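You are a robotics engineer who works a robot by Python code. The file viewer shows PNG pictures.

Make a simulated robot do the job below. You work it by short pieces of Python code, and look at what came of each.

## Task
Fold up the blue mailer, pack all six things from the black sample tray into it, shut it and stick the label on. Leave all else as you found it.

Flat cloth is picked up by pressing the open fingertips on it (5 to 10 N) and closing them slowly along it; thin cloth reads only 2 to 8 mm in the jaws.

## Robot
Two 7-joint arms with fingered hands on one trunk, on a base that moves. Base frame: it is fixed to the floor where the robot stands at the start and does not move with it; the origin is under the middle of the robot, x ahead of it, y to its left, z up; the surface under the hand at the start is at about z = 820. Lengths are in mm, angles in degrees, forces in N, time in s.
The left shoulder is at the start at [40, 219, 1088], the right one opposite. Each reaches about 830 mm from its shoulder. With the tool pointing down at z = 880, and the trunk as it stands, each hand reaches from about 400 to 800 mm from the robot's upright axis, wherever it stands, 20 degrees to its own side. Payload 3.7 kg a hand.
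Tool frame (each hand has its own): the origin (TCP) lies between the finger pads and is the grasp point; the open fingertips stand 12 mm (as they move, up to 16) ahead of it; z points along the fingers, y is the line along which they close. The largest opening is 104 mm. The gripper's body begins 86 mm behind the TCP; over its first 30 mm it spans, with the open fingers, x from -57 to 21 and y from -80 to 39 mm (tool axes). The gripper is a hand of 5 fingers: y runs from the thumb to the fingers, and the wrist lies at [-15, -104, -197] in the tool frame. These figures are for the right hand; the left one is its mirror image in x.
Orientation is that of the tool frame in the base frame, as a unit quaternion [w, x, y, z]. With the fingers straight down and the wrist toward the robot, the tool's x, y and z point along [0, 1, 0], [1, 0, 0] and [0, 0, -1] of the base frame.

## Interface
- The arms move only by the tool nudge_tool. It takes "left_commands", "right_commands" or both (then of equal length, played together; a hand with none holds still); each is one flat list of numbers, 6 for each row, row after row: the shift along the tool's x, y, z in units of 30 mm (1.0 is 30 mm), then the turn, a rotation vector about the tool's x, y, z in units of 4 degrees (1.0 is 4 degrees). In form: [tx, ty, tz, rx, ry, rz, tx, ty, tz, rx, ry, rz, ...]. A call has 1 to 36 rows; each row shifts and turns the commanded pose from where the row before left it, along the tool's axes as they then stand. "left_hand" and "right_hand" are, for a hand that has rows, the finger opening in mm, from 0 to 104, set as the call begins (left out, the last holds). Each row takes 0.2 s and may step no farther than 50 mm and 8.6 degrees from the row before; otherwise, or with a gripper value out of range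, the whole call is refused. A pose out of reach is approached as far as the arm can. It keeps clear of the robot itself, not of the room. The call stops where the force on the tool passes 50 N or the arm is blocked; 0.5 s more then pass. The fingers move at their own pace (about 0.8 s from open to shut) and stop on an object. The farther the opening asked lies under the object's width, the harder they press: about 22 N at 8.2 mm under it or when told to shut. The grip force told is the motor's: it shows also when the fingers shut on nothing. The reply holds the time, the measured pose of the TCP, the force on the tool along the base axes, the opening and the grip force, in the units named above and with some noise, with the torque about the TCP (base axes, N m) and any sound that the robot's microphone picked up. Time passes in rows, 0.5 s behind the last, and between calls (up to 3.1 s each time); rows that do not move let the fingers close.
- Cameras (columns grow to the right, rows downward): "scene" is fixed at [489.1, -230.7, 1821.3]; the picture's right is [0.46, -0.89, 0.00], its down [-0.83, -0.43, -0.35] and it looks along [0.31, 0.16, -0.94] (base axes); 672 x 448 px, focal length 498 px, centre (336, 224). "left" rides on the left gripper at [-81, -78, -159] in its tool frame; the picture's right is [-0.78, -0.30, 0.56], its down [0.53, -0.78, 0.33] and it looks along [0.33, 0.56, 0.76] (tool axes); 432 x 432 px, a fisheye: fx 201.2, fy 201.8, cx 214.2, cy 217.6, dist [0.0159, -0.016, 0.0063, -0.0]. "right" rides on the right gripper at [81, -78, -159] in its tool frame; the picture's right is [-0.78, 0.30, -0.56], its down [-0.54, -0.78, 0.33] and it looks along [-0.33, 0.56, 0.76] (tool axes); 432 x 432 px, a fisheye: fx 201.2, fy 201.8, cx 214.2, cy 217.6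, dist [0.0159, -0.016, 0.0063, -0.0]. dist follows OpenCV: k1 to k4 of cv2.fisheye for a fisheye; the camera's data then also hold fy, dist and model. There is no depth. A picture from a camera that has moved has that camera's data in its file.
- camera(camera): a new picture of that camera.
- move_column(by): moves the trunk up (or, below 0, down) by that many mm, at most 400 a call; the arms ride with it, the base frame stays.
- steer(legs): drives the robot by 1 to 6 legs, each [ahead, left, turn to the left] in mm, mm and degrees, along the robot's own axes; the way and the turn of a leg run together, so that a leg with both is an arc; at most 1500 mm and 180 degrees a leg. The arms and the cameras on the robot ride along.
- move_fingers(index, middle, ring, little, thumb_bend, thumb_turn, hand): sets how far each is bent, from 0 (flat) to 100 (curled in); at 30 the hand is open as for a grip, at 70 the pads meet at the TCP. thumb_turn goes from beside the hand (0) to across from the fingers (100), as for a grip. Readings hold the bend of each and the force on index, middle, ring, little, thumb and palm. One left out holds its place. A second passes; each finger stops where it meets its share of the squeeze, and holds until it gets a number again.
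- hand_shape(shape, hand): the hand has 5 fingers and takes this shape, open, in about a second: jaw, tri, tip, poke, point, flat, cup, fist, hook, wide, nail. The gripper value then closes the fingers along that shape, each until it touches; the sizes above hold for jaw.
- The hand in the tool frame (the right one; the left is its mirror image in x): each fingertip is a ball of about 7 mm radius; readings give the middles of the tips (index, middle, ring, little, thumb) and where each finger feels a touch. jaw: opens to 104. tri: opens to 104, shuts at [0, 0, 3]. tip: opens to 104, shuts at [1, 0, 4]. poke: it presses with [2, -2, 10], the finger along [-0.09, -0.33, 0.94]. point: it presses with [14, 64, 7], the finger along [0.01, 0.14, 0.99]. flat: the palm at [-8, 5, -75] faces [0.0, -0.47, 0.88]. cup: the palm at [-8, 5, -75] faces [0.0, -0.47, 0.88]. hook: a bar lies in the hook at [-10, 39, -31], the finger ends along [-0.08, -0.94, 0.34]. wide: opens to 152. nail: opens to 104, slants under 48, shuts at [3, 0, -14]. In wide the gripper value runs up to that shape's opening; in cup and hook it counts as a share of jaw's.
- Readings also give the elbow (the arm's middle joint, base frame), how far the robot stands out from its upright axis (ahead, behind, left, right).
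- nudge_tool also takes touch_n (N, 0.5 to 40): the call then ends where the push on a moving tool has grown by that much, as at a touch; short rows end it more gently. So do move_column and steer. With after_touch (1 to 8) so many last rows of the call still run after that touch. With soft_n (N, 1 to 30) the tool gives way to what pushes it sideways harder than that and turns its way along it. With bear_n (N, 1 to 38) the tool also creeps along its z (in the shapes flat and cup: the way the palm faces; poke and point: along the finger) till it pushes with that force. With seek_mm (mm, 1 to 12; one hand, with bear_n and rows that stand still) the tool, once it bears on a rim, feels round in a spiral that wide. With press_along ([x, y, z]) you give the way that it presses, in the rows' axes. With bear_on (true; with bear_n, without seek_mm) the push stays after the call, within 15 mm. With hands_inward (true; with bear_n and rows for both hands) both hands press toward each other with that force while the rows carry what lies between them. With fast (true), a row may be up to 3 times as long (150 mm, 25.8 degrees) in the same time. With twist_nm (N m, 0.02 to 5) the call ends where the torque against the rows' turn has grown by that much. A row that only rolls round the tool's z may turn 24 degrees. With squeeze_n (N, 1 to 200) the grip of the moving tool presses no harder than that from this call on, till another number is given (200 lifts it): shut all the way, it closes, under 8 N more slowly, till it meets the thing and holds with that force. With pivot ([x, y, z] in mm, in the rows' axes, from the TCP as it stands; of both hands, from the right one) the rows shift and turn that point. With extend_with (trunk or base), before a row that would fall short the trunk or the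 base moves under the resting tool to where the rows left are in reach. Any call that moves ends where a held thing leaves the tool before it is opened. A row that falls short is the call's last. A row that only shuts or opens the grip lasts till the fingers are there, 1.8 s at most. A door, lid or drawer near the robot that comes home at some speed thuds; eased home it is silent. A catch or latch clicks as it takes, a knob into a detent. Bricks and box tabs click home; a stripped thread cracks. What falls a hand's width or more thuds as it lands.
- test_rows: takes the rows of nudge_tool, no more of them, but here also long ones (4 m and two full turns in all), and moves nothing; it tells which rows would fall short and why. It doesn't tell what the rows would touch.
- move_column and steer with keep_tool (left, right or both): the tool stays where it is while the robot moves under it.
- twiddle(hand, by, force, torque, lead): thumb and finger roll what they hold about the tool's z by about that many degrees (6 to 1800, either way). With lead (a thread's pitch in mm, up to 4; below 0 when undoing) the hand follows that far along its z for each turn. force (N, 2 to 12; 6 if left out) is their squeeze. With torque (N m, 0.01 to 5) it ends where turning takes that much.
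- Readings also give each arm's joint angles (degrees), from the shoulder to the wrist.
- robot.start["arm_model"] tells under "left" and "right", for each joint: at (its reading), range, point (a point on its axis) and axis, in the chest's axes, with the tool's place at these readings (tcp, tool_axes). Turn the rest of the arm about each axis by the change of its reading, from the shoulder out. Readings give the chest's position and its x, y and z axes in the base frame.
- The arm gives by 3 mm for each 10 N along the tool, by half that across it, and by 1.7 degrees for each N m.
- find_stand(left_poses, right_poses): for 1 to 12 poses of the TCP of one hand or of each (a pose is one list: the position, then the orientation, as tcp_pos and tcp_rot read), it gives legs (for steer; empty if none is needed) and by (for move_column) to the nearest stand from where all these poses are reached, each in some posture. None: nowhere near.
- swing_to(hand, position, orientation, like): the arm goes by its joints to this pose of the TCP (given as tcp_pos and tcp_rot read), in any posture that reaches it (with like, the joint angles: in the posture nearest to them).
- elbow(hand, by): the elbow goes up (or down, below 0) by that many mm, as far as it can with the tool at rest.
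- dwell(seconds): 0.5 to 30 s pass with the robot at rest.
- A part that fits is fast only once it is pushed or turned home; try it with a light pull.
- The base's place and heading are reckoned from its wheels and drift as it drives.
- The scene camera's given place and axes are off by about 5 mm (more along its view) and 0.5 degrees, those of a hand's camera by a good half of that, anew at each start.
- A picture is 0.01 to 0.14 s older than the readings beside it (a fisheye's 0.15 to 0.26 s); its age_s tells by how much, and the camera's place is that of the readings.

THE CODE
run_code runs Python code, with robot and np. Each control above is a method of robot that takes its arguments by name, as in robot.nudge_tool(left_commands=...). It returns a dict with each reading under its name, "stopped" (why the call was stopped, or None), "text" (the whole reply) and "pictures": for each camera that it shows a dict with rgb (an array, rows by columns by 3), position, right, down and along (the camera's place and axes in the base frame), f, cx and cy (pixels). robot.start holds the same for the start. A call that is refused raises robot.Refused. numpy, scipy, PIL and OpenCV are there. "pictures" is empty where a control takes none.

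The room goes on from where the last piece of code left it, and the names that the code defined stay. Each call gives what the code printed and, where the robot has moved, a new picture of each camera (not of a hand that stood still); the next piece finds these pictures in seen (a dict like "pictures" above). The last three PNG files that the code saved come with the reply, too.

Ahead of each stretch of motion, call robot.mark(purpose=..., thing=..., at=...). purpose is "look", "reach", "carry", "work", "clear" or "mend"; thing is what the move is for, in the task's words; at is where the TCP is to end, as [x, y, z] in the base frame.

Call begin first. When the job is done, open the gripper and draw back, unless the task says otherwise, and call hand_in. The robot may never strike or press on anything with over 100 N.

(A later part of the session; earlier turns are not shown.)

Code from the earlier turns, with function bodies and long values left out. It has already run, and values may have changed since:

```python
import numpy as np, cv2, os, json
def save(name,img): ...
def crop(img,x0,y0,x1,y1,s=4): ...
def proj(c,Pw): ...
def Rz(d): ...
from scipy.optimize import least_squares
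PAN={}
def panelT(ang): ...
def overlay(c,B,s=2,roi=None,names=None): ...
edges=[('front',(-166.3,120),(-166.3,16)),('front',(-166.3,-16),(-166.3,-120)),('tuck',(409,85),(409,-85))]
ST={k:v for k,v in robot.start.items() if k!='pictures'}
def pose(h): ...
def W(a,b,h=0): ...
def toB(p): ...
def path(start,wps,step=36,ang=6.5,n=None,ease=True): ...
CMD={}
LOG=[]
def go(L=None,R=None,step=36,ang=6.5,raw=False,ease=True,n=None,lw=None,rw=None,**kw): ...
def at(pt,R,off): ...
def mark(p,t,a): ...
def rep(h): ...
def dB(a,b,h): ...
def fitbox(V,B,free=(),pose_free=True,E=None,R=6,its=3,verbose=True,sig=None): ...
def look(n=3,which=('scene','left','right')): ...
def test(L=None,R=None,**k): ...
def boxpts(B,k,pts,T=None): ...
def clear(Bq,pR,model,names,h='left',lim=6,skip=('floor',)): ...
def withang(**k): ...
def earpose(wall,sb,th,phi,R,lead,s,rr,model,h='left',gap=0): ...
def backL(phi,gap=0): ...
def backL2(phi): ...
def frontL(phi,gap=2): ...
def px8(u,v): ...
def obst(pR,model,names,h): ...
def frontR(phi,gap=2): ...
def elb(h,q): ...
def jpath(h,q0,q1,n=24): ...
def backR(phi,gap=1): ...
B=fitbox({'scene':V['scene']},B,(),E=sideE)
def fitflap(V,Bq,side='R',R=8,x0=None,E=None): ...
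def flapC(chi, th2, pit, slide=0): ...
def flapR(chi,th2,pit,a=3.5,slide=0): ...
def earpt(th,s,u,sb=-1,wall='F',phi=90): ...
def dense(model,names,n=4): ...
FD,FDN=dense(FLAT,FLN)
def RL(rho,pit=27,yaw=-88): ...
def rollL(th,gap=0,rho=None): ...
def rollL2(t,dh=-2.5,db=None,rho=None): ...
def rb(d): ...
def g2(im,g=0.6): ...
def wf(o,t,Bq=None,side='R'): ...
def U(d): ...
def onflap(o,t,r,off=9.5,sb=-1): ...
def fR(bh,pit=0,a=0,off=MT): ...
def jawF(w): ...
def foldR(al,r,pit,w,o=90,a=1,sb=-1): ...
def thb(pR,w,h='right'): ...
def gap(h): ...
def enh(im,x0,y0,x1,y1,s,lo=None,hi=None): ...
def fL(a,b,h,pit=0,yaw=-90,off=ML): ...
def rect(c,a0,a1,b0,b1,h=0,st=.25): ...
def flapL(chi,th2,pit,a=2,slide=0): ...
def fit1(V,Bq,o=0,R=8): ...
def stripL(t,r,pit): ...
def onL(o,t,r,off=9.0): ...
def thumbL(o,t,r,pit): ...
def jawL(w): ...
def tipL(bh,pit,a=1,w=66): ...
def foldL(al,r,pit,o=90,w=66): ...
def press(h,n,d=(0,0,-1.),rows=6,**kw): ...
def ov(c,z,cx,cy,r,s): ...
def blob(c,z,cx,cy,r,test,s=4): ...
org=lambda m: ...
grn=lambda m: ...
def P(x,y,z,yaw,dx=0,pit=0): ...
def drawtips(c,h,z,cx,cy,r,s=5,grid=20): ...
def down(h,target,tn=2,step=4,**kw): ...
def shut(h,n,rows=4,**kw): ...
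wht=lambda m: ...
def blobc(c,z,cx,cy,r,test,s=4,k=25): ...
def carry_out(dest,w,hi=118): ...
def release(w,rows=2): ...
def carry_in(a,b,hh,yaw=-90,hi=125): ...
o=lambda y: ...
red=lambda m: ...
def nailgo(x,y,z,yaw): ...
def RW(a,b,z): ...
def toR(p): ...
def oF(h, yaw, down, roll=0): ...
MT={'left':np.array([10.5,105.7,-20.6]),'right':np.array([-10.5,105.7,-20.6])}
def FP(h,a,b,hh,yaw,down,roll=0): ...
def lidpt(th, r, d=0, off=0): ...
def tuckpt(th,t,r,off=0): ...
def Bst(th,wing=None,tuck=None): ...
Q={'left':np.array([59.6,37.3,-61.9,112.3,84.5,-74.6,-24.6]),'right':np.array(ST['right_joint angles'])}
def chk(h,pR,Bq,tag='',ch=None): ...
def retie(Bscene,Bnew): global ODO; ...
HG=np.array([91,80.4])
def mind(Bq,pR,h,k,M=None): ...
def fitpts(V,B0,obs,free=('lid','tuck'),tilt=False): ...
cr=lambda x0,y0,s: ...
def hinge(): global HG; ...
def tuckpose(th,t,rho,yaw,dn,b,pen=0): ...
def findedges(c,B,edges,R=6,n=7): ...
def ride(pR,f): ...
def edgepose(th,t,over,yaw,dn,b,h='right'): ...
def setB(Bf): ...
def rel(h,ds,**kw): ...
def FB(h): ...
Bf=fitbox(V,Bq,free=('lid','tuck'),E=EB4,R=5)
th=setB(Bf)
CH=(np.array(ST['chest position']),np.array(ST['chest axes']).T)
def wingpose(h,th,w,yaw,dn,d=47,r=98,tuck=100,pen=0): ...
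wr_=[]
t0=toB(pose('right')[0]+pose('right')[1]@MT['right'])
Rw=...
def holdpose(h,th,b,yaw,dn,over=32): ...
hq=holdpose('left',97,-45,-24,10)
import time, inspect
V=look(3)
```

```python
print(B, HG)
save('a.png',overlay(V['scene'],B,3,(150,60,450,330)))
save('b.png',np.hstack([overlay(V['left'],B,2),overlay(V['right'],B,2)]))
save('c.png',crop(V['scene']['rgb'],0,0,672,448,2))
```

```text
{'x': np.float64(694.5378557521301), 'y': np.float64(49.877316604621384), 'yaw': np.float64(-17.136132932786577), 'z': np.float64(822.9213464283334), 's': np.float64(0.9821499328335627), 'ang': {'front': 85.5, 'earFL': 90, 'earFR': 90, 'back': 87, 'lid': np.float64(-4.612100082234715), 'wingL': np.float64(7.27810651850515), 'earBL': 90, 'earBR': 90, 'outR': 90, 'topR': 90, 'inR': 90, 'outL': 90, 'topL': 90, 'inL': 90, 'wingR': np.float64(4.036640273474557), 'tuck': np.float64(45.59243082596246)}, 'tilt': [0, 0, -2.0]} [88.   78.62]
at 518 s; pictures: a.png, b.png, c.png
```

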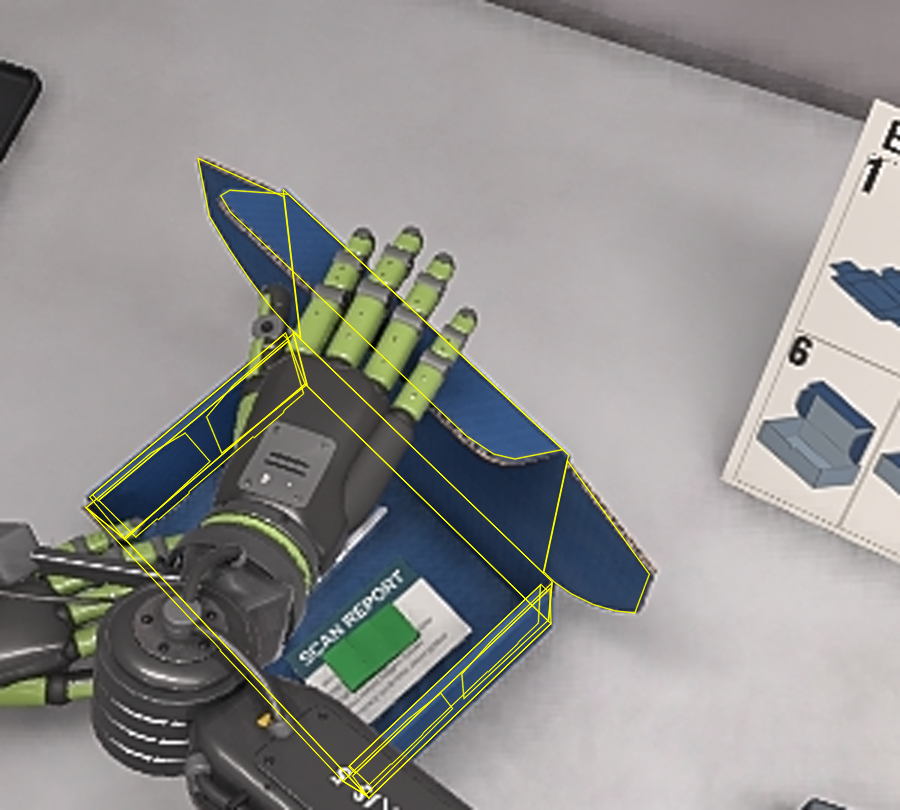

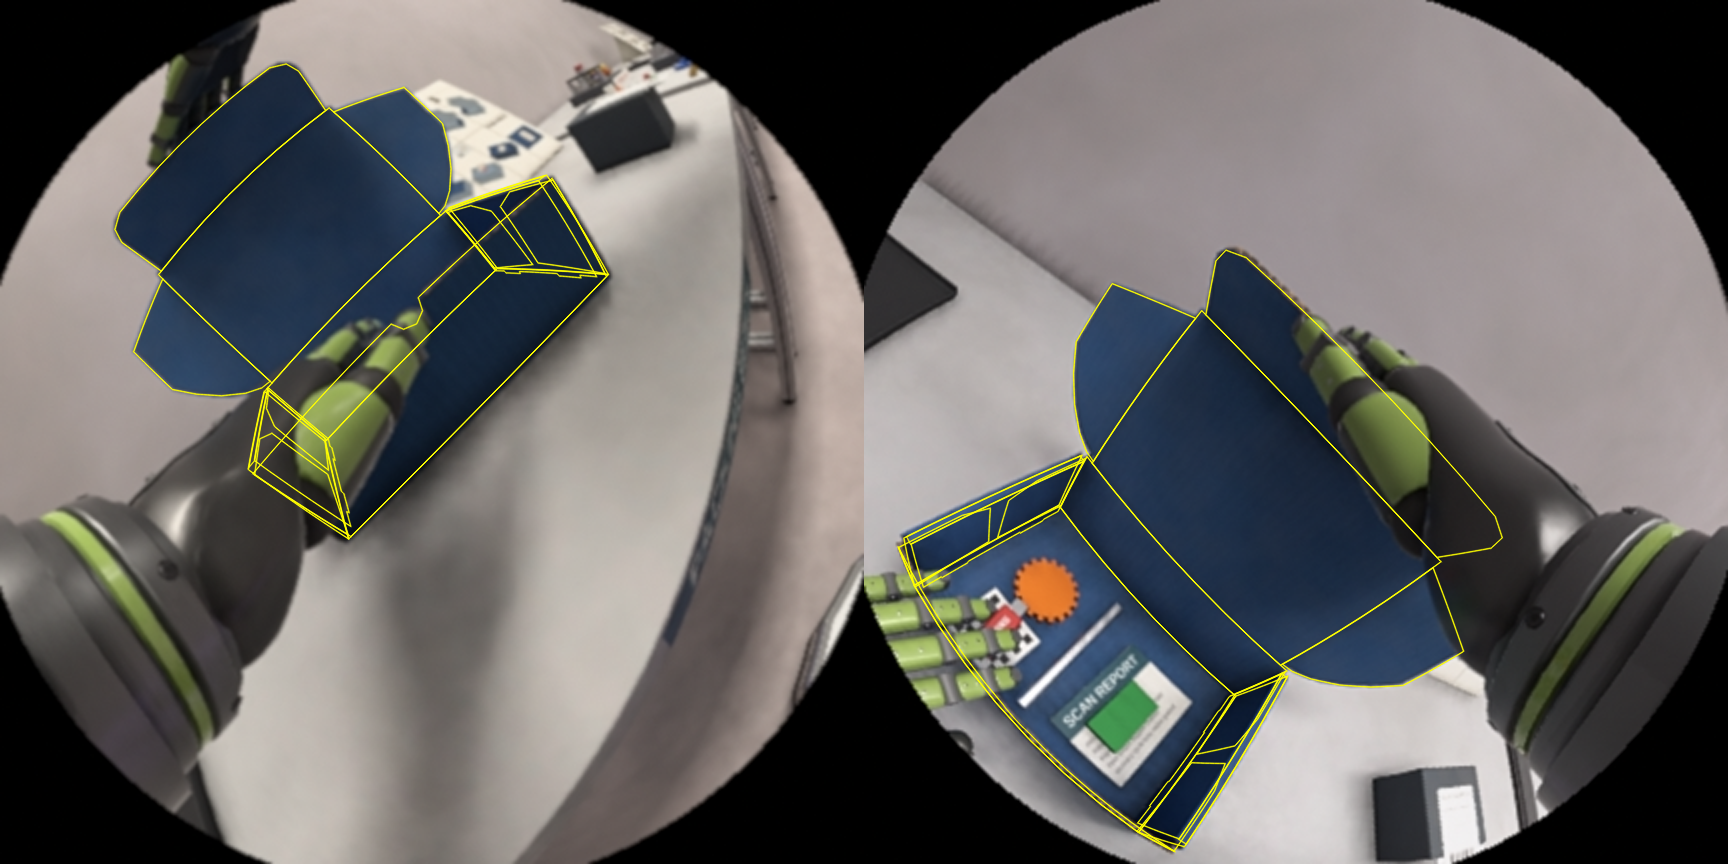

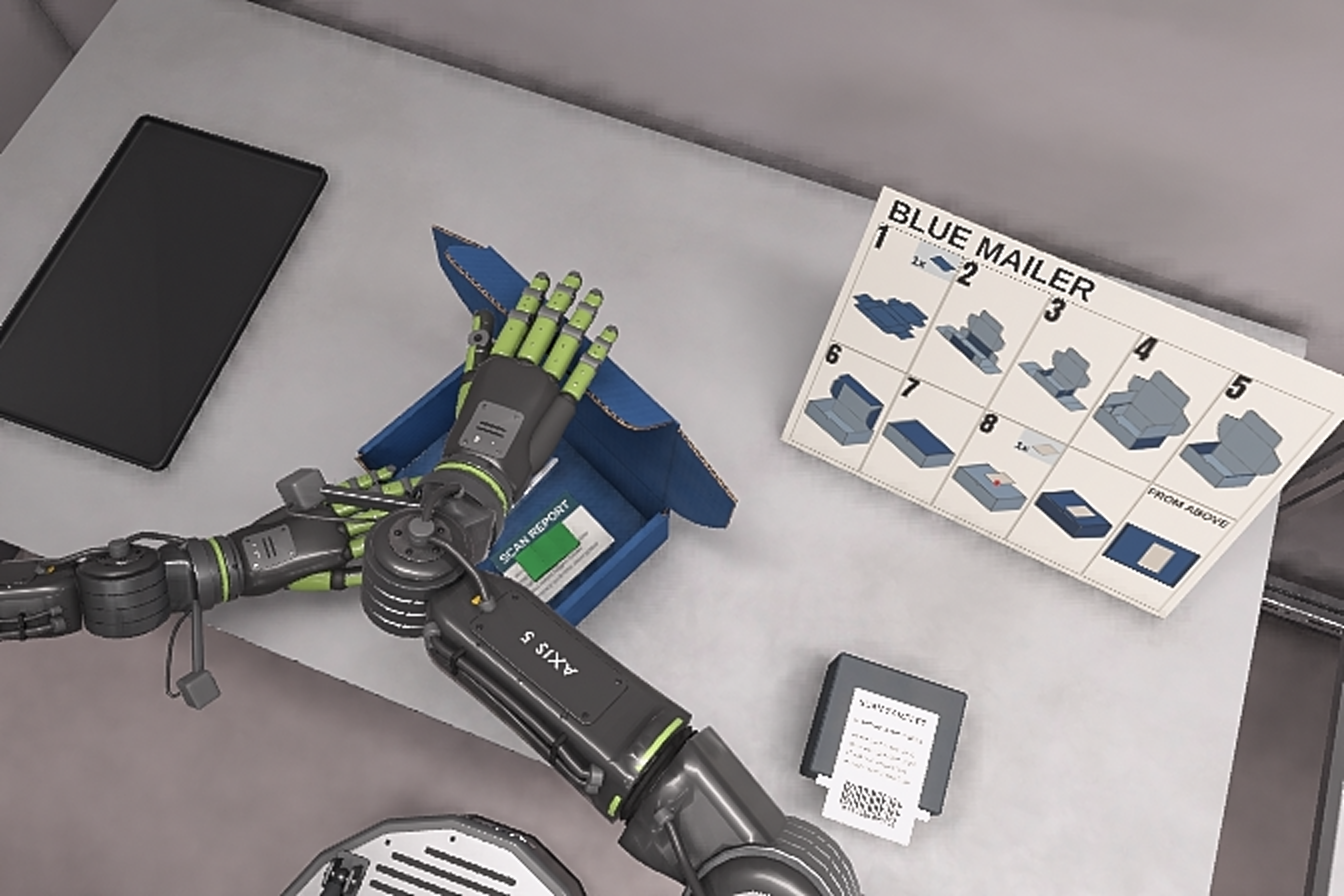

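```python
def mt(h,pR): return np.round(toB(pR[0]+pR[1]@np.array(MT[h])),0)
print('Rw',[mt('right',q).tolist() for q in Rw])
print('wr_',[mt('right',q).tolist() for q in wr_])
print('hq',mt('left',hq))
for h in ('left','right'):
    print(h,mt(h,pose(h)),np.round(FB(h),1), ST[h+'_joints'] if h+'_joints' in ST else [k for k in ST if 'joint' in k])
print(FDN)
print(np.round(FD))
print(PAN['wingL'],PAN['tuck'],PAN['lid'])
print(LOG[-1]['text'])
```

```text
77.] [1.2 0.1 8. ] ['left_joint angles', 'right_joint angles', "left joints allow a turn about the tool's z of", "right joints allow a turn about the tool's z of"]
right [119.  15. 297.] [-1.4 -0.3  5.1] ['left_joint angles', 'right_joint angles', "left joints allow a turn about the tool's z of", "right joints allow a turn about the tool's z of"]
['i', 'i', 'i', 'i', 'i', 'i', 'i', 'i', 'i', 'i', 'i', 'i', 'i', 'i', 'i', 'i', 'i', 'i', 'i', 'i', 'i', 'i', 'i', 'i', 'i', 'i', 'i', 'i', 'i', 'i', 'i', 'i', 'i', 'm', 'm', 'm', 'm', 'm', 'm', 'm', 'm', 'm', 'm', 'm', 'm', 'm', 'm', 'm', 'm', 'm', 'm', 'm', 'm', 'm', 'm', 'm', 'm', 'm', 'm', 'm', 'm', 'm', 'm', 'm', 'm', 'm', 'r', 'r', 'r', 'r', 'r', 'r', 'r', 'r', 'r', 'r', 'r', 'r', 'r', 'r', 'r', 'r', 'r', 'r', 'r', 'r', 'r', 'r', 'r', 'r', 'r', 'r', 'r', 'r', 'r', 'r', 'r', 'r', 'r', 'l', 'l', 'l', 'l', 'l', 'l', 'l', 'l', 'l', 'l', 'l', 'l', 'l', 'l', 'l', 'l', 'l', 'l', 'l', 'l', 'l', 'l', 'l', 'l', 'l', 'l', 'l', 'l', 'l', 'l', 'l', 'l', 'l', 't', 't', 't', 't', 't', 't', 't', 't', 't', 't', 't', 't', 't', 't', 't', 't', 't', 't', 't', 't', 't', 't', 't', 't', 't', 't', 't', 't', 't', 't', 't', 't', 't', 'p', 'p', 'p', 'p', 'p', 'p', 'p', 'p', 'p', 'fl', 'wr', 'cam']
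[[  -8.   26.  -79.   10.]
 [  -8.   28.  -78.   10.]
 [  -8.   30.  -77.   10.]
 [  -8.   32.  -76.   10.]
 [  -8.   34.  -75.   10.]
 [  -9.   35.  -73.   10.]
 [  -9.   37.  -72.   10.]
 [  -9.   39.  -71.   10.]
 [  -9.   41.  -70.   10.]
 [  -9.   43.  -69.   10.]
 [  -9.   45.  -68.   10.]
 [  -9.   46.  -67.   10.]
 [ -10.   48.  -66.   10.]
 [ -10.   50.  -65.   10.]
 [ -10.   52.  -64.   10.]
 [ -10.   54.  -63.   10.]
 [ -10.   56.  -62.   10.]
 [ -10.   58.  -60.   10.]
 [ -10.   61.  -57.   10.]
 [ -10.   63.  -55.   10.]
 [ -11.   66.  -53.    9.]
 [ -11.   68.  -50.    9.]
 [ -11.   71.  -48.    9.]
 [ -11.   73.  -46.    9.]
 [ -11.   76.  -43.    9.]
 [ -11.   78.  -41.    9.]
 [ -11.   81.  -39.    8.]
 [ -12.   83.  -36.    8.]
 [ -12.   86.  -34.    8.]
 [ -12.   88.  -32.    8.]
 [ -12.   91.  -29.    8.]
 [ -12.   93.  -27.    8.]
 [ -12.   96.  -25.    8.]
 [  10.   28.  -78.   10.]
 [  10.   30.  -77.   10.]
 [  10.   32.  -75.   10.]
 [  10.   34.  -74.   10.]
 [  10.   36.  -73.   10.]
 [  10.   39.  -72.   10.]
 [  10.   41.  -71.   10.]
 [  10.   43.  -69.   10.]
 [  10.   45.  -68.   10.]
 [  10.   47.  -67.   10.]
 [  10.   49.  -66.   10.]
 [  10.   51.  -65.   10.]
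 [  10.   53.  -63.   10.]
 [  10.   55.  -62.   10.]
 [  10.   58.  -61.   10.]
 [  10.   60.  -60.   10.]
 [  10.   62.  -59.   10.]
 [  10.   65.  -56.   10.]
 [  10.   67.  -54.   10.]
 [  10.   70.  -51.   10.]
 [  10.   73.  -49.    9.]
 [  10.   75.  -47.    9.]
 [  10.   78.  -44.    9.]
 [  10.   81.  -42.    9.]
 [  10.   83.  -39.    9.]
 [  10.   86.  -37.    9.]
 [  10.   89.  -35.    8.]
 [  10.   91.  -32.    8.]
 [  10.   94.  -30.    8.]
 [  10.   97.  -28.    8.]
 [  10.  100.  -25.    8.]
 [  10.  102.  -23.    8.]
 [  10.  105.  -20.    8.]
 [  28.   26.  -79.   10.]
 [  28.   28.  -78.   10.]
 [  28.   30.  -77.   10.]
 [  28.   32.  -75.   10.]
 [  28.   34.  -74.   10.]
 [  29.   36.  -73.   10.]
 [  29.   38.  -72.   10.]
 [  29.   39.  -71.   10.]
 [  29.   41.  -70.   10.]
 [  29.   43.  -69.   10.]
 [  29.   45.  -68.   10.]
 [  29.   47.  -67.   10.]
 [  30.   49.  -66.   10.]
 [  30.   51.  -65.   10.]
 [  30.   53.  -64.   10.]
 [  30.   55.  -62.   10.]
 [  30.   57.  -61.   10.]
 [  30.   59.  -59.   10.]
 [  30.   62.  -57.   10.]
 [  31.   64.  -54.   10.]
 [  31.   67.  -52.    9.]
 [  31.   70.  -50.    9.]
 [  31.   72.  -47.    9.]
 [  31.   75.  -45.    9.]
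 [  31.   77.  -43.    9.]
 [  32.   80.  -40.    9.]
 [  32.   82.  -38.    8.]
 [  32.   85.  -36.    8.]
 [  32.   88.  -33.    8.]
 [  32.   90.  -31.    8.]
 [  32.   93.  -29.    8.]
 [  33.   95.  -26.    8.]
 [  33.   98.  -24.    8.]
 [  44.   21.  -82.   10.]
 [  44.   22.  -81.   10.]
 [  45.   24.  -80.   10.]
 [  45.   25.  -79.   10.]
 [  45.   27.  -78.   10.]
 [  46.   28.  -77.   10.]
 [  46.   30.  -76.   10.]
 [  46.   32.  -75.   10.]
 [  46.   33.  -75.   10.]
 [  47.   35.  -74.   10.]
 [  47.   36.  -73.   10.]
 [  47.   38.  -72.   10.]
 [  48.   39.  -71.   10.]
 [  48.   41.  -70.   10.]
 [  48.   42.  -69.   10.]
 [  49.   44.  -68.   10.]
 [  49.   45.  -68.   10.]
 [  49.   47.  -66.   10.]
 [  50.   49.  -64.   10.]
 [  50.   51.  -62.   10.]
 [  51.   53.  -60.    9.]
 [  51.   54.  -58.    9.]
 [  52.   56.  -56.    9.]
 [  52.   58.  -54.    9.]
 [  52.   60.  -52.    9.]
 [  53.   62.  -50.    9.]
 [  53.   64.  -48.    8.]
 [  54.   66.  -46.    8.]
 [  54.   67.  -44.    8.]
 [  55.   69.  -42.    8.]
 [  55.   71.  -40.    8.]
 [  55.   73.  -38.    8.]
 [  56.   75.  -36.    8.]
 [ -12.  -32.  -92.   16.]
 [ -13.  -30.  -91.   16.]
 [ -14.  -27.  -90.   16.]
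 [ -15.  -24.  -88.   15.]
 [ -16.  -22.  -87.   15.]
 [ -17.  -20.  -86.   15.]
 [ -18.  -17.  -84.   14.]
 [ -19.  -14.  -83.   14.]
 [ -20.  -12.  -82.   14.]
 [ -21.  -10.  -81.   14.]
 [ -22.   -7.  -80.   14.]
 [ -23.   -4.  -78.   13.]
 [ -24.   -2.  -77.   13.]
 [ -25.    0.  -76.   13.]
 [ -26.    3.  -74.   12.]
 [ -27.    6.  -73.   12.]
 [ -28.    8.  -72.   12.]
 [ -29.   11.  -70.   12.]
 [ -30.   14.  -69.   12.]
 [ -30.   17.  -67.   11.]
 [ -31.   20.  -66.   11.]
 [ -32.   23.  -64.   11.]
 [ -33.   26.  -62.   10.]
 [ -34.   29.  -61.   10.]
 [ -35.   32.  -59.   10.]
 [ -35.   35.  -58.   10.]
 [ -36.   38.  -56.   10.]
 [ -37.   41.  -55.    9.]
 [ -38.   44.  -53.    9.]
 [ -39.   47.  -51.    9.]
 [ -40.   50.  -50.    8.]
 [ -40.   53.  -48.    8.]
 [ -41.   56.  -47.    8.]
 [  -6.   10.  -92.   17.]
 [  -6.  -12. -104.   17.]
 [  -6.  -34. -116.   17.]
 [  18.   10.  -92.   17.]
 [  18.  -12. -104.   17.]
 [  18.  -34. -116.   17.]
 [  42.   10.  -92.   17.]
 [  42.  -12. -104.   17.]
 [  42.  -34. -116.   17.]
 [  15.  -52. -135.   38.]
 [  15. -104. -197.   50.]
 [ -81.  -78. -159.   30.]]
('lid', (0, 118.5), (1, 0), [(170, 118.5), (172, 129), (181, 144), (198, 162), (219, 178), (242, 191.5), (300.5, 191.5), (326, 118.5)]) ('lid', (333, 0), (0, -1), [(333, 114), (388, 113), (402, 107), (409, 92), (409, -92), (402, -107), (388, -113), (333, -114)]) ('back', (167.5, 0), (0, -1), [(167.5, 118.5), (333, 118.5), (333, -118.5), (167.5, -118.5)])
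clock: 518.3
left_tcp_pos: [570.4, 148.2, 840.1]
left_tcp_rot: [0.174, 0.877, 0.438, 0.091]
left_wrist_force: [1.2, -0.3, 8.0]
left_mean force: [0.32, 0.15, 3.12]
left_still pressing with: 12
left_moment: [-0.02, -0.45, 0.05]
left_grip_width: 95.9
left_finger_force: 0.0
left_shape: flat
left_bend: [0.0, 0.0, 1.0, 0.0, 71.0, 0.0]
left_finger forces: [3.0, 0.1, 0.1, 6.1, 0.1, 0.1]
left_fingertips: [[-11.6, 97.7, -25.4], [10.6, 105.7, -18.6], [32.8, 96.6, -24.4], [55.3, 76.6, -37.1], [-40.3, 56.3, -46.3]]
left_touch: [[-13.0, 84.7, -31.6], -, -, [52.7, 61.8, -40.7], -]
left_joint angles: [83.2, 58.1, -103.3, 118.6, 35.0, -21.8, 48.3]
left_elbow: [257.5, 480.2, 1061.6]
right_tcp_pos: [724.9, 26.9, 1056.2]
right_tcp_rot: [0.139, 0.637, 0.739, 0.167]
right_wrist_force: [-1.4, 0.1, 5.1]
right_mean force: [-0.73, -0.18, 3.59]
right_moment: [0.05, -0.24, 0.02]
right_grip_width: 0.0
right_finger_force: 0.0
right_shape: flat
right_bend: [0.0, 0.0, 0.0, 1.0, 32.0, 0.0]
right_finger forces: [5.0, 0.0, 0.0, 0.1, 0.1, 0.1]
right_fingertips: [[12.4, 97.6, -25.9], [-12.0, 105.8, -18.9], [-31.8, 97.8, -24.2], [-54.7, 74.6, -36.1], [41.1, 56.8, -47.2]]
right_touch: [[11.6, 60.7, -46.0], -, -, -, -]
right_joint angles: [113.5, 23.3, -101.4, 96.4, 49.4, -71.2, 84.7]
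right_elbow: [479.2, -301.7, 1204.3]
left joints allow a turn about the tool's z of: [20.0, -140.0]
trunk travel left (down, up): [-326.0, 146.0]
robot x, y, heading: [115.5, -26.4, 9.1]
stands out: [708.0, 387.0, 548.0, 391.0]
chest position: [115.1, -29.4, 1087.6]
chest axes: [[0.987, 0.1604, -0.0003], [-0.1604, 0.987, -0.0008], [0.0001, 0.0009, 1.0]]
at 518 s; pictures: none, as the robot has not moved
```

```python
print('Rw',[mt('right',q).tolist() for q in Rw])
print('wr_',[mt('right',q).tolist() for q in wr_])
print('hq',mt('left',hq))
def odesc(h,R):
    Rb=Rz(B['yaw']).T@R; f=.748*Rb[:,1]+.664*Rb[:,2]; n=-.664*Rb[:,1]+.748*Rb[:,2]
    return np.round([np.degrees(np.arctan2(f[1],f[0])),np.degrees(np.arcsin(-f[2]))]).tolist(),np.round(n,2).tolist()
print([odesc('right',q[1]) for q in Rw]); print([odesc('right',q[1]) for q in wr_])
print(odesc('left',pose('left')[1]),odesc('left',hq[1]),mt('left',pose('left')))
for q in path(pose('right'),Rw,25,5): print(mt('right',q),clear(Bst(97.6,4,25),q,FD,FDN,'right',lim=20))
```

```text
Rw [[125.0, 15.0, 309.0], [129.0, -0.0, 342.0], [135.0, -150.0, 340.0], [145.0, -245.0, 250.0], [150.0, -215.0, 178.0], [143.0, -164.0, 172.0]]
wr_ [[129.0, -160.0, 172.0], [113.0, -163.0, 174.0], [95.0, -162.0, 177.0], [80.0, -156.0, 178.0], [69.0, -149.0, 180.0], [60.0, -138.0, 181.0], [55.0, -125.0, 181.0], [54.0, -116.0, 181.0]]
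hq [140. -45. 249.]
[([25.0, 17.0], [-0.27, -0.12, -0.96]), ([27.0, 16.0], [-0.25, -0.13, -0.96]), ([40.0, 14.0], [-0.44, 0.18, -0.88]), ([54.0, 14.0], [-0.79, 0.45, -0.41]), ([60.0, 15.0], [-0.87, 0.49, -0.03]), ([62.0, 15.0], [-0.88, 0.47, -0.0])]
[([62.0, 15.0], [-0.88, 0.47, -0.0]), ([60.0, 15.0], [-0.87, 0.5, -0.0]), ([56.0, 15.0], [-0.83, 0.56, 0.0]), ([52.0, 15.0], [-0.79, 0.62, -0.0]), ([48.0, 15.0], [-0.74, 0.67, -0.0]), ([45.0, 15.0], [-0.71, 0.71, -0.0]), ([42.0, 15.0], [-0.67, 0.74, -0.0]), ([42.0, 15.0], [-0.67, 0.74, -0.0])]
([-20.0, 19.0], [-0.3, 0.12, -0.95]) ([-24.0, 10.0], [-0.16, 0.07, -0.99]) [-60.  37.  77.]
[125.  15. 310.] tuck:i-6 low:t301
[127.   6. 336.] tuck:i20 low:t326
[132. -11. 343.]  low:t333
[135. -37. 344.]  low:l332
[136. -68. 344.]  low:l328
[135. -99. 343.]  low:l324
[ 135. -127.  342.]  low:l320
[ 135. -149.  340.]  low:l314
[ 137. -167.  334.]  low:l306
[ 139. -185.  326.]  low:l295
[ 141. -201.  315.]  low:l282
[ 142. -216.  303.]  low:l267
[ 143. -228.  290.]  low:l252
[ 144. -237.  277.]  low:l237
[ 144. -243.  263.]  low:l221
[ 145. -245.  249.]  low:l206
[ 146. -243.  233.]  low:l190
[ 148. -238.  215.]  low:l172
[ 150. -230.  198.]  low:l154
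[ 150. -220.  183.]  low:l140
[ 149. -206.  176.]  low:l133
[ 145. -177.  174.]  low:l131
[ 143. -164.  172.] wingR:i14 low:l130
at 518 s; pictures: none, as the robot has not moved
```

```python
mark('reach','right wing of the mailer lid',Rw[-1][0])
r=go(R=Rw,step=32,ang=6.5)
print(r['stopped'])
V=look(3)
Bf=fitbox(V,Bst(92,4,25),free=('lid','tuck','wingL','wingR'))
print(Bf)
save('a.png',overlay(V['scene'],Bf,3,(150,60,450,330)))
save('b.png',np.hstack([overlay(V['left'],Bf,2),overlay(V['right'],Bf,2)]))
```

```text
t 523.2 stopped: None | right joints allow a turn about the tool's z of: [140.0, -140.0]
  right pos [680.7, -132.8, 1020.9] F [0.4, 0.1, 0.0] M [0.02, -0.02, 0.04] w 0.0 ff [0.0, 0.1, 0.0, 0.1, 0.1, 0.0] gf 0.0
   right rows 18 box [  40.6 -178.6  198. ] err [ 0.6 -1.7 -1.3] 0.6
None
{'scene': 32, 'left': 43, 'right': 61} cost 75.5 [694.82  50.25 -17.69   0.53  27.01   8.04  -0.91]
{'x': np.float64(694.8166407024432), 'y': np.float64(50.249644402923465), 'yaw': np.float64(-17.688168687718036), 'z': np.float64(822.9213464283334), 's': np.float64(0.9821499328335627), 'ang': {'front': 85.5, 'earFL': 90, 'earFR': 90, 'back': 87, 'lid': np.float64(0.5305094387203221), 'wingL': np.float64(8.044322459385235), 'earBL': 90, 'earBR': 90, 'outR': 90, 'topR': 90, 'inR': 90, 'outL': 90, 'topL': 90, 'inL': 90, 'wingR': np.float64(-0.9079247284266824), 'tuck': np.float64(27.0120254330117)}, 'tilt': [0, 0, -2.0]}
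at 523 s; pictures: scene, right, a.png, b.png
```

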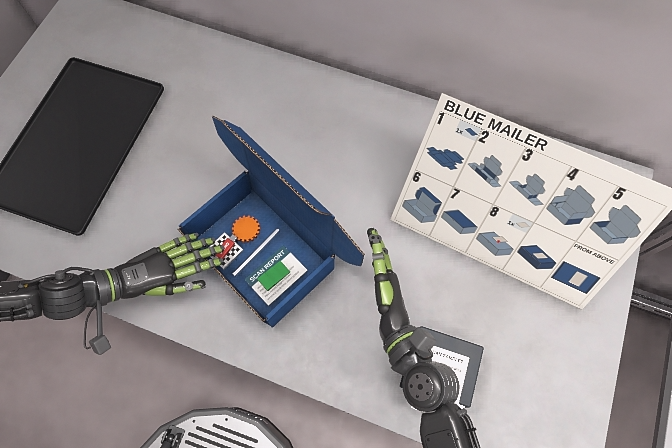

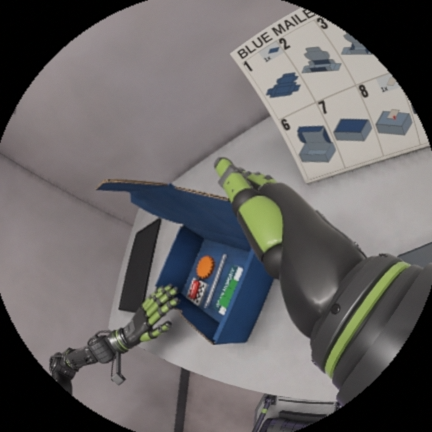

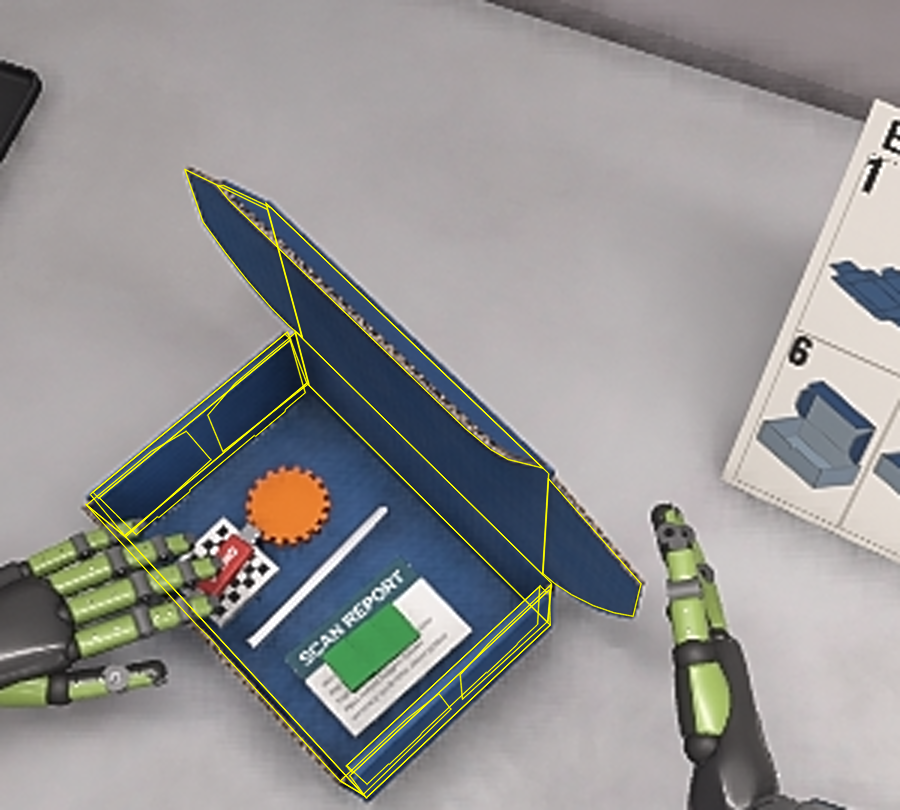

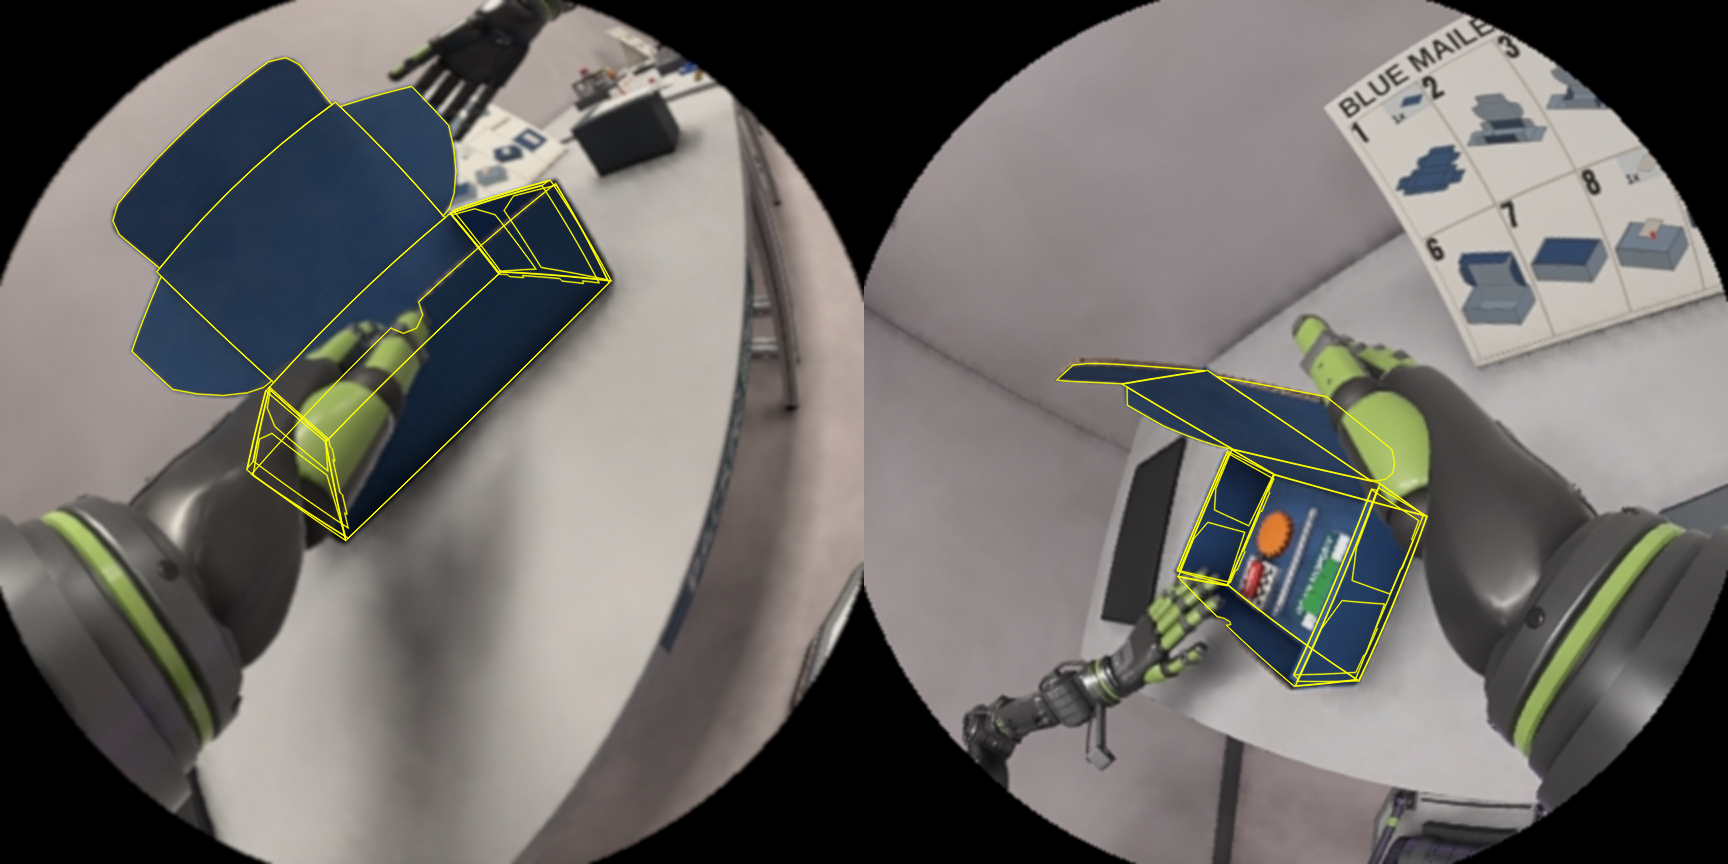

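```python
print(setB(Bf),HG)
YL,DL=-24,10
hq=holdpose('left',97,-45,YL,DL); print(mt('left',hq))
def tangle(th,q,h='left'):
    for t in np.arange(20,130,.5):
        if mind(Bst(th,3,t),q,h,'tuck')[0]>-0.3 and t>80: return t,mind(Bst(th,3,t),q,h,'tuck')
print(tangle(97,hq), mind(Bst(97,3,100),hq,'left','lid'))
tf=tangle(97,hq)[0]; e=tuckpt(97,tf,74.6); m=mt('left',hq); off=m[[0,2]]-e; print(e,off)
arc=[]
for t,th in [(27,92.5),(35,92.5),(45,92.5),(60,92.5),(75,93),(88,93.5),(tf-6,94.5)]:
    p=tuckpt(th,t,74.6)+off; q=FP('left',p[0],-45,p[1],YL,DL); arc.append(q)
    print(t,th,mt('left',q),mind(Bst(th,3,t),q,'left','tuck'),round(mind(Bst(th,3,t),q,'left','lid')[0]))
m0=mt('left',arc[0])
Lw=[FP('left',-60,37,110,-20,19),FP('left',-40,25,250,-21,16),FP('left',10,5,350,-22,12),FP('left',110,-28,m0[2]+24,YL,DL),FP('left',m0[0],-45,m0[2]+8,YL,DL)]
for q in path(pose('left'),Lw,36,5): print(mt('left',q),clear(Bst(92.5,4,27),q,FD,FDN,'left',lim=25))
CMD.pop('left',None); test(L=Lw+arc+[hq],step=40)
```

```text
92.46949056127968 [88.   78.62]
[140. -45. 249.]
(np.float64(105.5), (np.float64(-0.11508601599478752), 'i', array([109., -56., 250.]))) (np.float64(-0.11508898151087088), 'i', array([109., -56., 250.]))
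[ 34.03 228.88] [105.97  20.12]
27 92.5 [170. -45. 329.] (np.float64(0.2063944895396137), 't', array([ 62., -42., 322.])) 72
35 92.5 [161. -45. 324.] (np.float64(0.20843965517797436), 't', array([ 53., -42., 317.])) 69
45 92.5 [151. -45. 316.] (np.float64(0.21206478328576672), 't', array([ 43., -42., 309.])) 63
60 92.5 [138. -45. 301.] (np.float64(0.2195254766991237), 't', array([ 30., -42., 294.])) 52
75 93 [132. -45. 284.] (np.float64(0.2286934620437222), 't', array([ 24., -42., 277.])) 34
88 93.5 [130. -45. 268.] (np.float64(0.2376291463510487), 't', array([ 22., -42., 261.])) 18
99.5 94.5 [132. -45. 254.] (np.float64(0.24565304763807738), 't', array([ 24., -42., 248.])) 4
[-60.  37.  96.] front:i12 low:m88
[-60.  37. 131.]  low:m123
[-56.  34. 167.]  low:m159
[-51.  31. 203.]  low:t195
[-43.  27. 238.]  low:t227
[-34.  22. 274.]  low:t261
[-20.  16. 315.]  low:t298
[ -1.   9. 344.]  low:t324
[ 22.   1. 350.]  low:t328
[ 54. -10. 351.]  low:t327
[ 89. -21. 352.]  low:t326
[123. -32. 352.]  low:t324
[155. -41. 342.] tuck:t15 low:t314
[170. -45. 337.] tuck:t8 low:t310
16 rows: every row is in reach
at 523 s; pictures: scene
```

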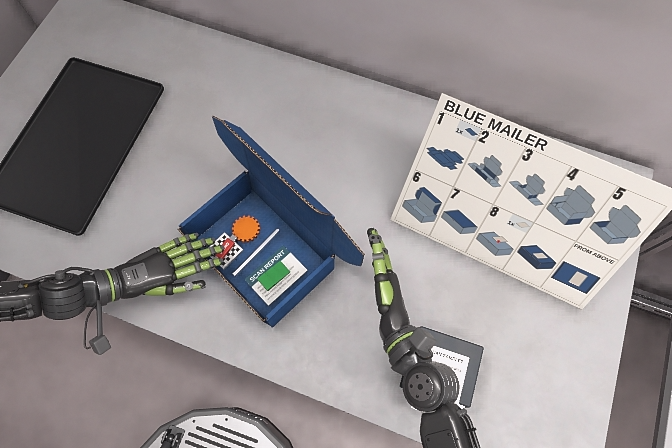

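```python
mark('reach','tuck flap of the mailer lid',Lw[-1][0])
CMD.pop('left',None)
r=go(L=Lw,step=36,ang=6.5)
V=look(3)
Bf=fitbox(V,Bst(92.5,4,27),free=('lid','tuck','wingL','wingR'))
print(mt('left',pose('left')),mind(Bf,pose('left'),'left','tuck'))
save('a.png',overlay(V['scene'],Bf,3,(150,60,450,330)))
save('b.png',np.hstack([overlay(V['left'],Bf,2),overlay(V['right'],Bf,2)]))
```

```text
t 526.5 stopped: None | left joints allow a turn about the tool's z of: [40.0, 0.0]
  left pos [783.4, -3.6, 1072.9] F [0.4, 2.3, 4.0] M [-0.16, 0.13, -0.05] w 95.9 ff [0.1, 0.0, 0.0, 0.1, 3.5, 0.0] gf 0.0
   left rows 14 box [100.8 -24.4 250. ] err [  6.5  -4.2 -14.1] 1.8
{'scene': 56, 'left': 24, 'right': 62} cost 120.0 [685.82  44.46 -16.4   -5.73  29.84   5.18   9.84]
[180. -47. 320.] (np.float64(-3.9406719907014693), 't', array([ 80., -50., 317.]))
at 527 s; pictures: scene, left, a.png, b.png
```

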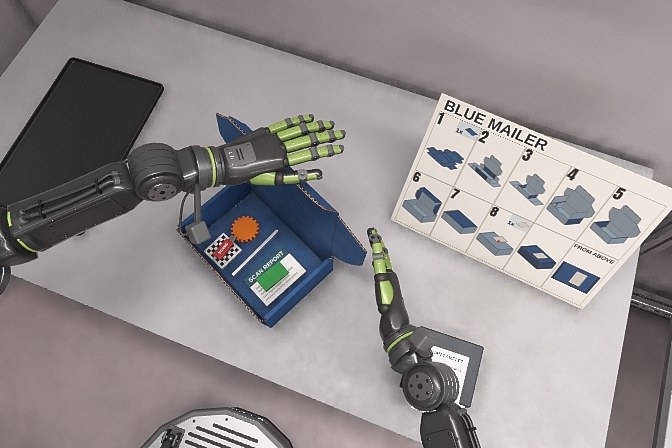

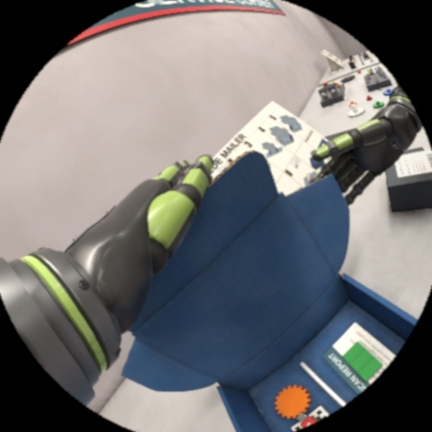

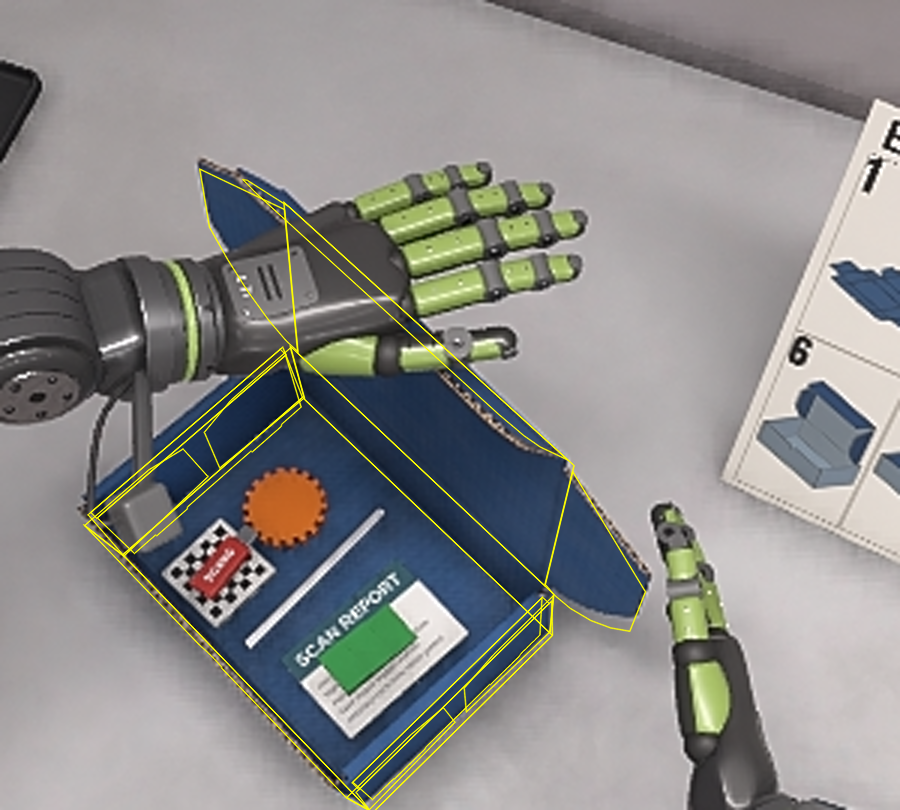

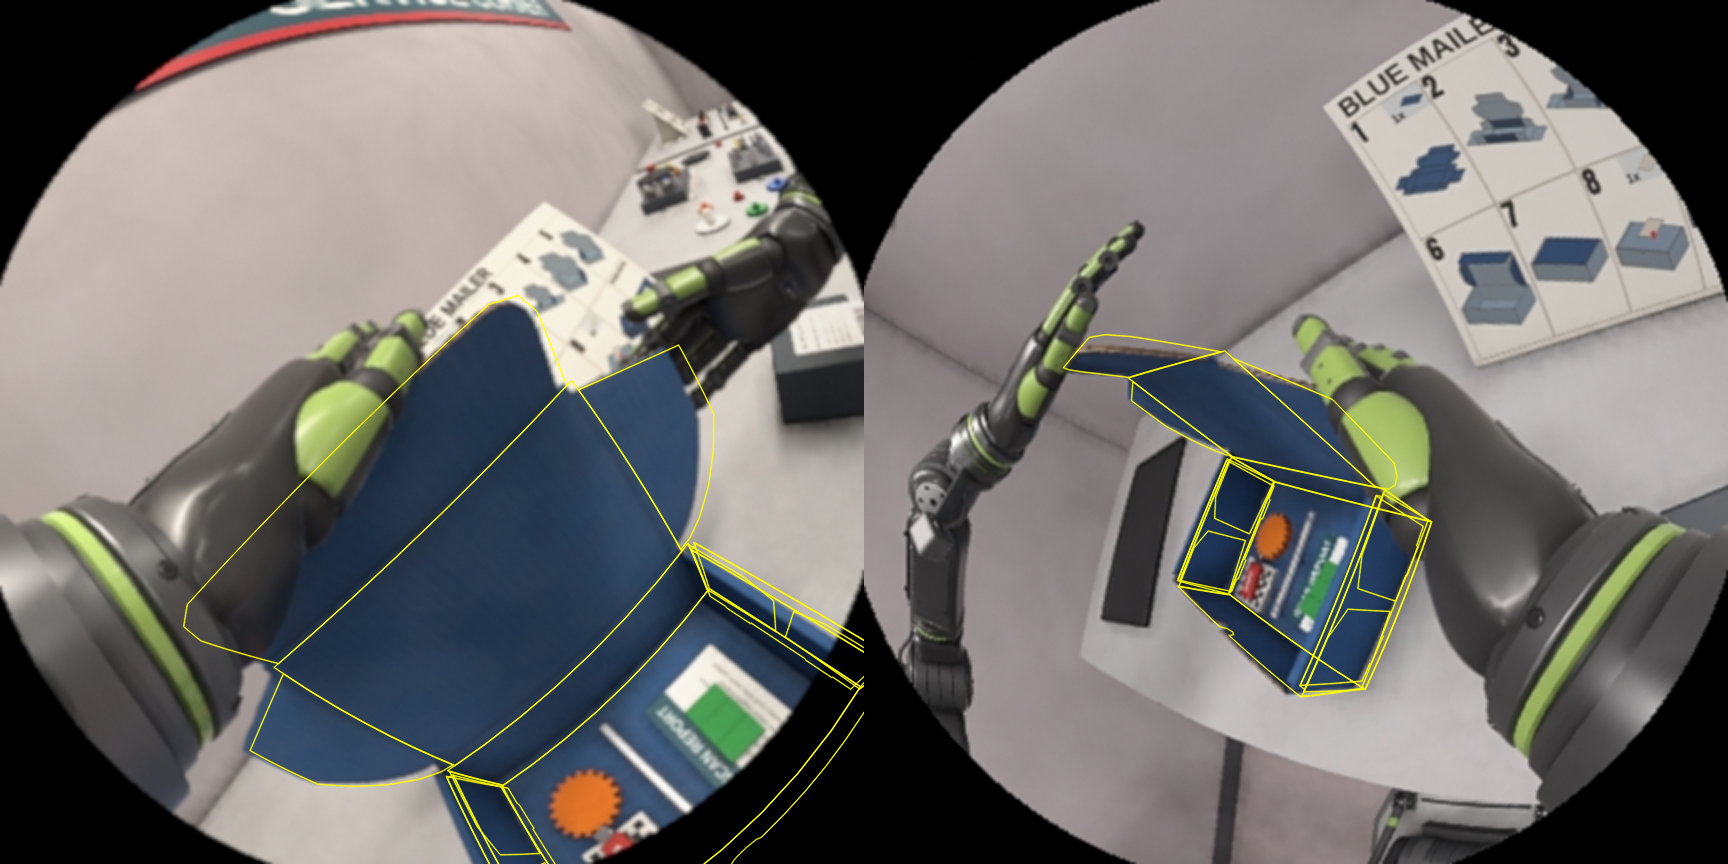

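```python
rep('left'); print(FB('left'))
```

```text
  tips [[160.1, -63.7, 319.0], [107.4, -69.9, 320.1]] tool [-12.5, 95.2, -24.8] [-39.6, 56.0, -48.2]
   left_touch: [-, -, -, -, [-31.8, 22.2, -58.0]]
    finger 4 box [ 79.3 -49.  311.7]
[-0.3  2.3  4. ]
at 527 s; pictures: none, as the robot has not moved
```

```python
def pitched(Bq,ph):
    # pitch ph>0: front lifts, pivot on rear bottom edge; ph<0: back lifts, pivot on the front edge
    Bp=dict(Bq); Bp['ang']=dict(Bq['ang']); piv=83 if ph>0 else -83; t=np.radians(ph)
    d=Rz(Bq['yaw'])@np.array([piv*(1-np.cos(t)),0,0]); Bp['x']=Bq['x']+d[0]; Bp['y']=Bq['y']+d[1]; Bp['tilt']=[0,ph,-2+piv*np.sin(t)]; return Bp
def fitbox2(V,B0,ph0,free=(),E=None,R=6,its=4):
    E=E or edges
    def mk(x):
        Bq=dict(B0); Bq['ang']=dict(B0['ang']); Bq['x'],Bq['y'],Bq['yaw']=x[:3]
        for i,k in enumerate(free): Bq['ang'][k]=x[4+i]
        return pitched(Bq,x[3])
    x0=np.r_[B0['x'],B0['y'],B0['yaw'],ph0,[B0['ang'].get(k,0) for k in free]]; x=x0.copy()
    for it in range(its):
        obs={k:findedges(c,mk(x),E,R) for k,c in V.items()}
        def res(x):
            Bq=mk(x); T=panelT(Bq['ang']); r=[]
            for k,c in V.items():
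                for o in obs[k]: r.append((proj(c,boxpts(Bq,o[0],[o[1]],T))[0]-o[2])@o[3]/0.6)
            return np.r_[r,(x-x0)/20]
        so=least_squares(res,x,loss='cauchy'); x=so.x
    print({k:len(v) for k,v in obs.items()},'cost',round(so.cost,1),np.round(x,2))
    return mk(x)
for ph in (0.01,2,4,6): Bf=fitbox2(V,Bst(94,4,33),ph,free=('lid','tuck','wingL','wingR'))
save('a.png',overlay(V['scene'],Bf,3,(150,60,450,330)))
save('b.png',np.hstack([overlay(V['left'],Bf,2),overlay(V['right'],Bf,2)]))
```

```text
{'scene': 56, 'left': 19, 'right': 63} cost 97.7 [688.34  42.29 -16.36  -2.3   -7.85  33.5    4.04  10.57]
{'scene': 49, 'left': 22, 'right': 71} cost 103.6 [686.8   43.55 -18.01  -2.36  -7.84  37.16   7.31   8.03]
{'scene': 53, 'left': 17, 'right': 49} cost 93.2 [684.09  43.66 -17.56   2.6   -3.84  30.99  -6.07  12.29]
{'scene': 52, 'left': 30, 'right': 56} cost 113.5 [683.99  44.24 -16.09   1.72  -4.18  30.73   5.34  11.32]
at 527 s; pictures: a.png, b.png
```

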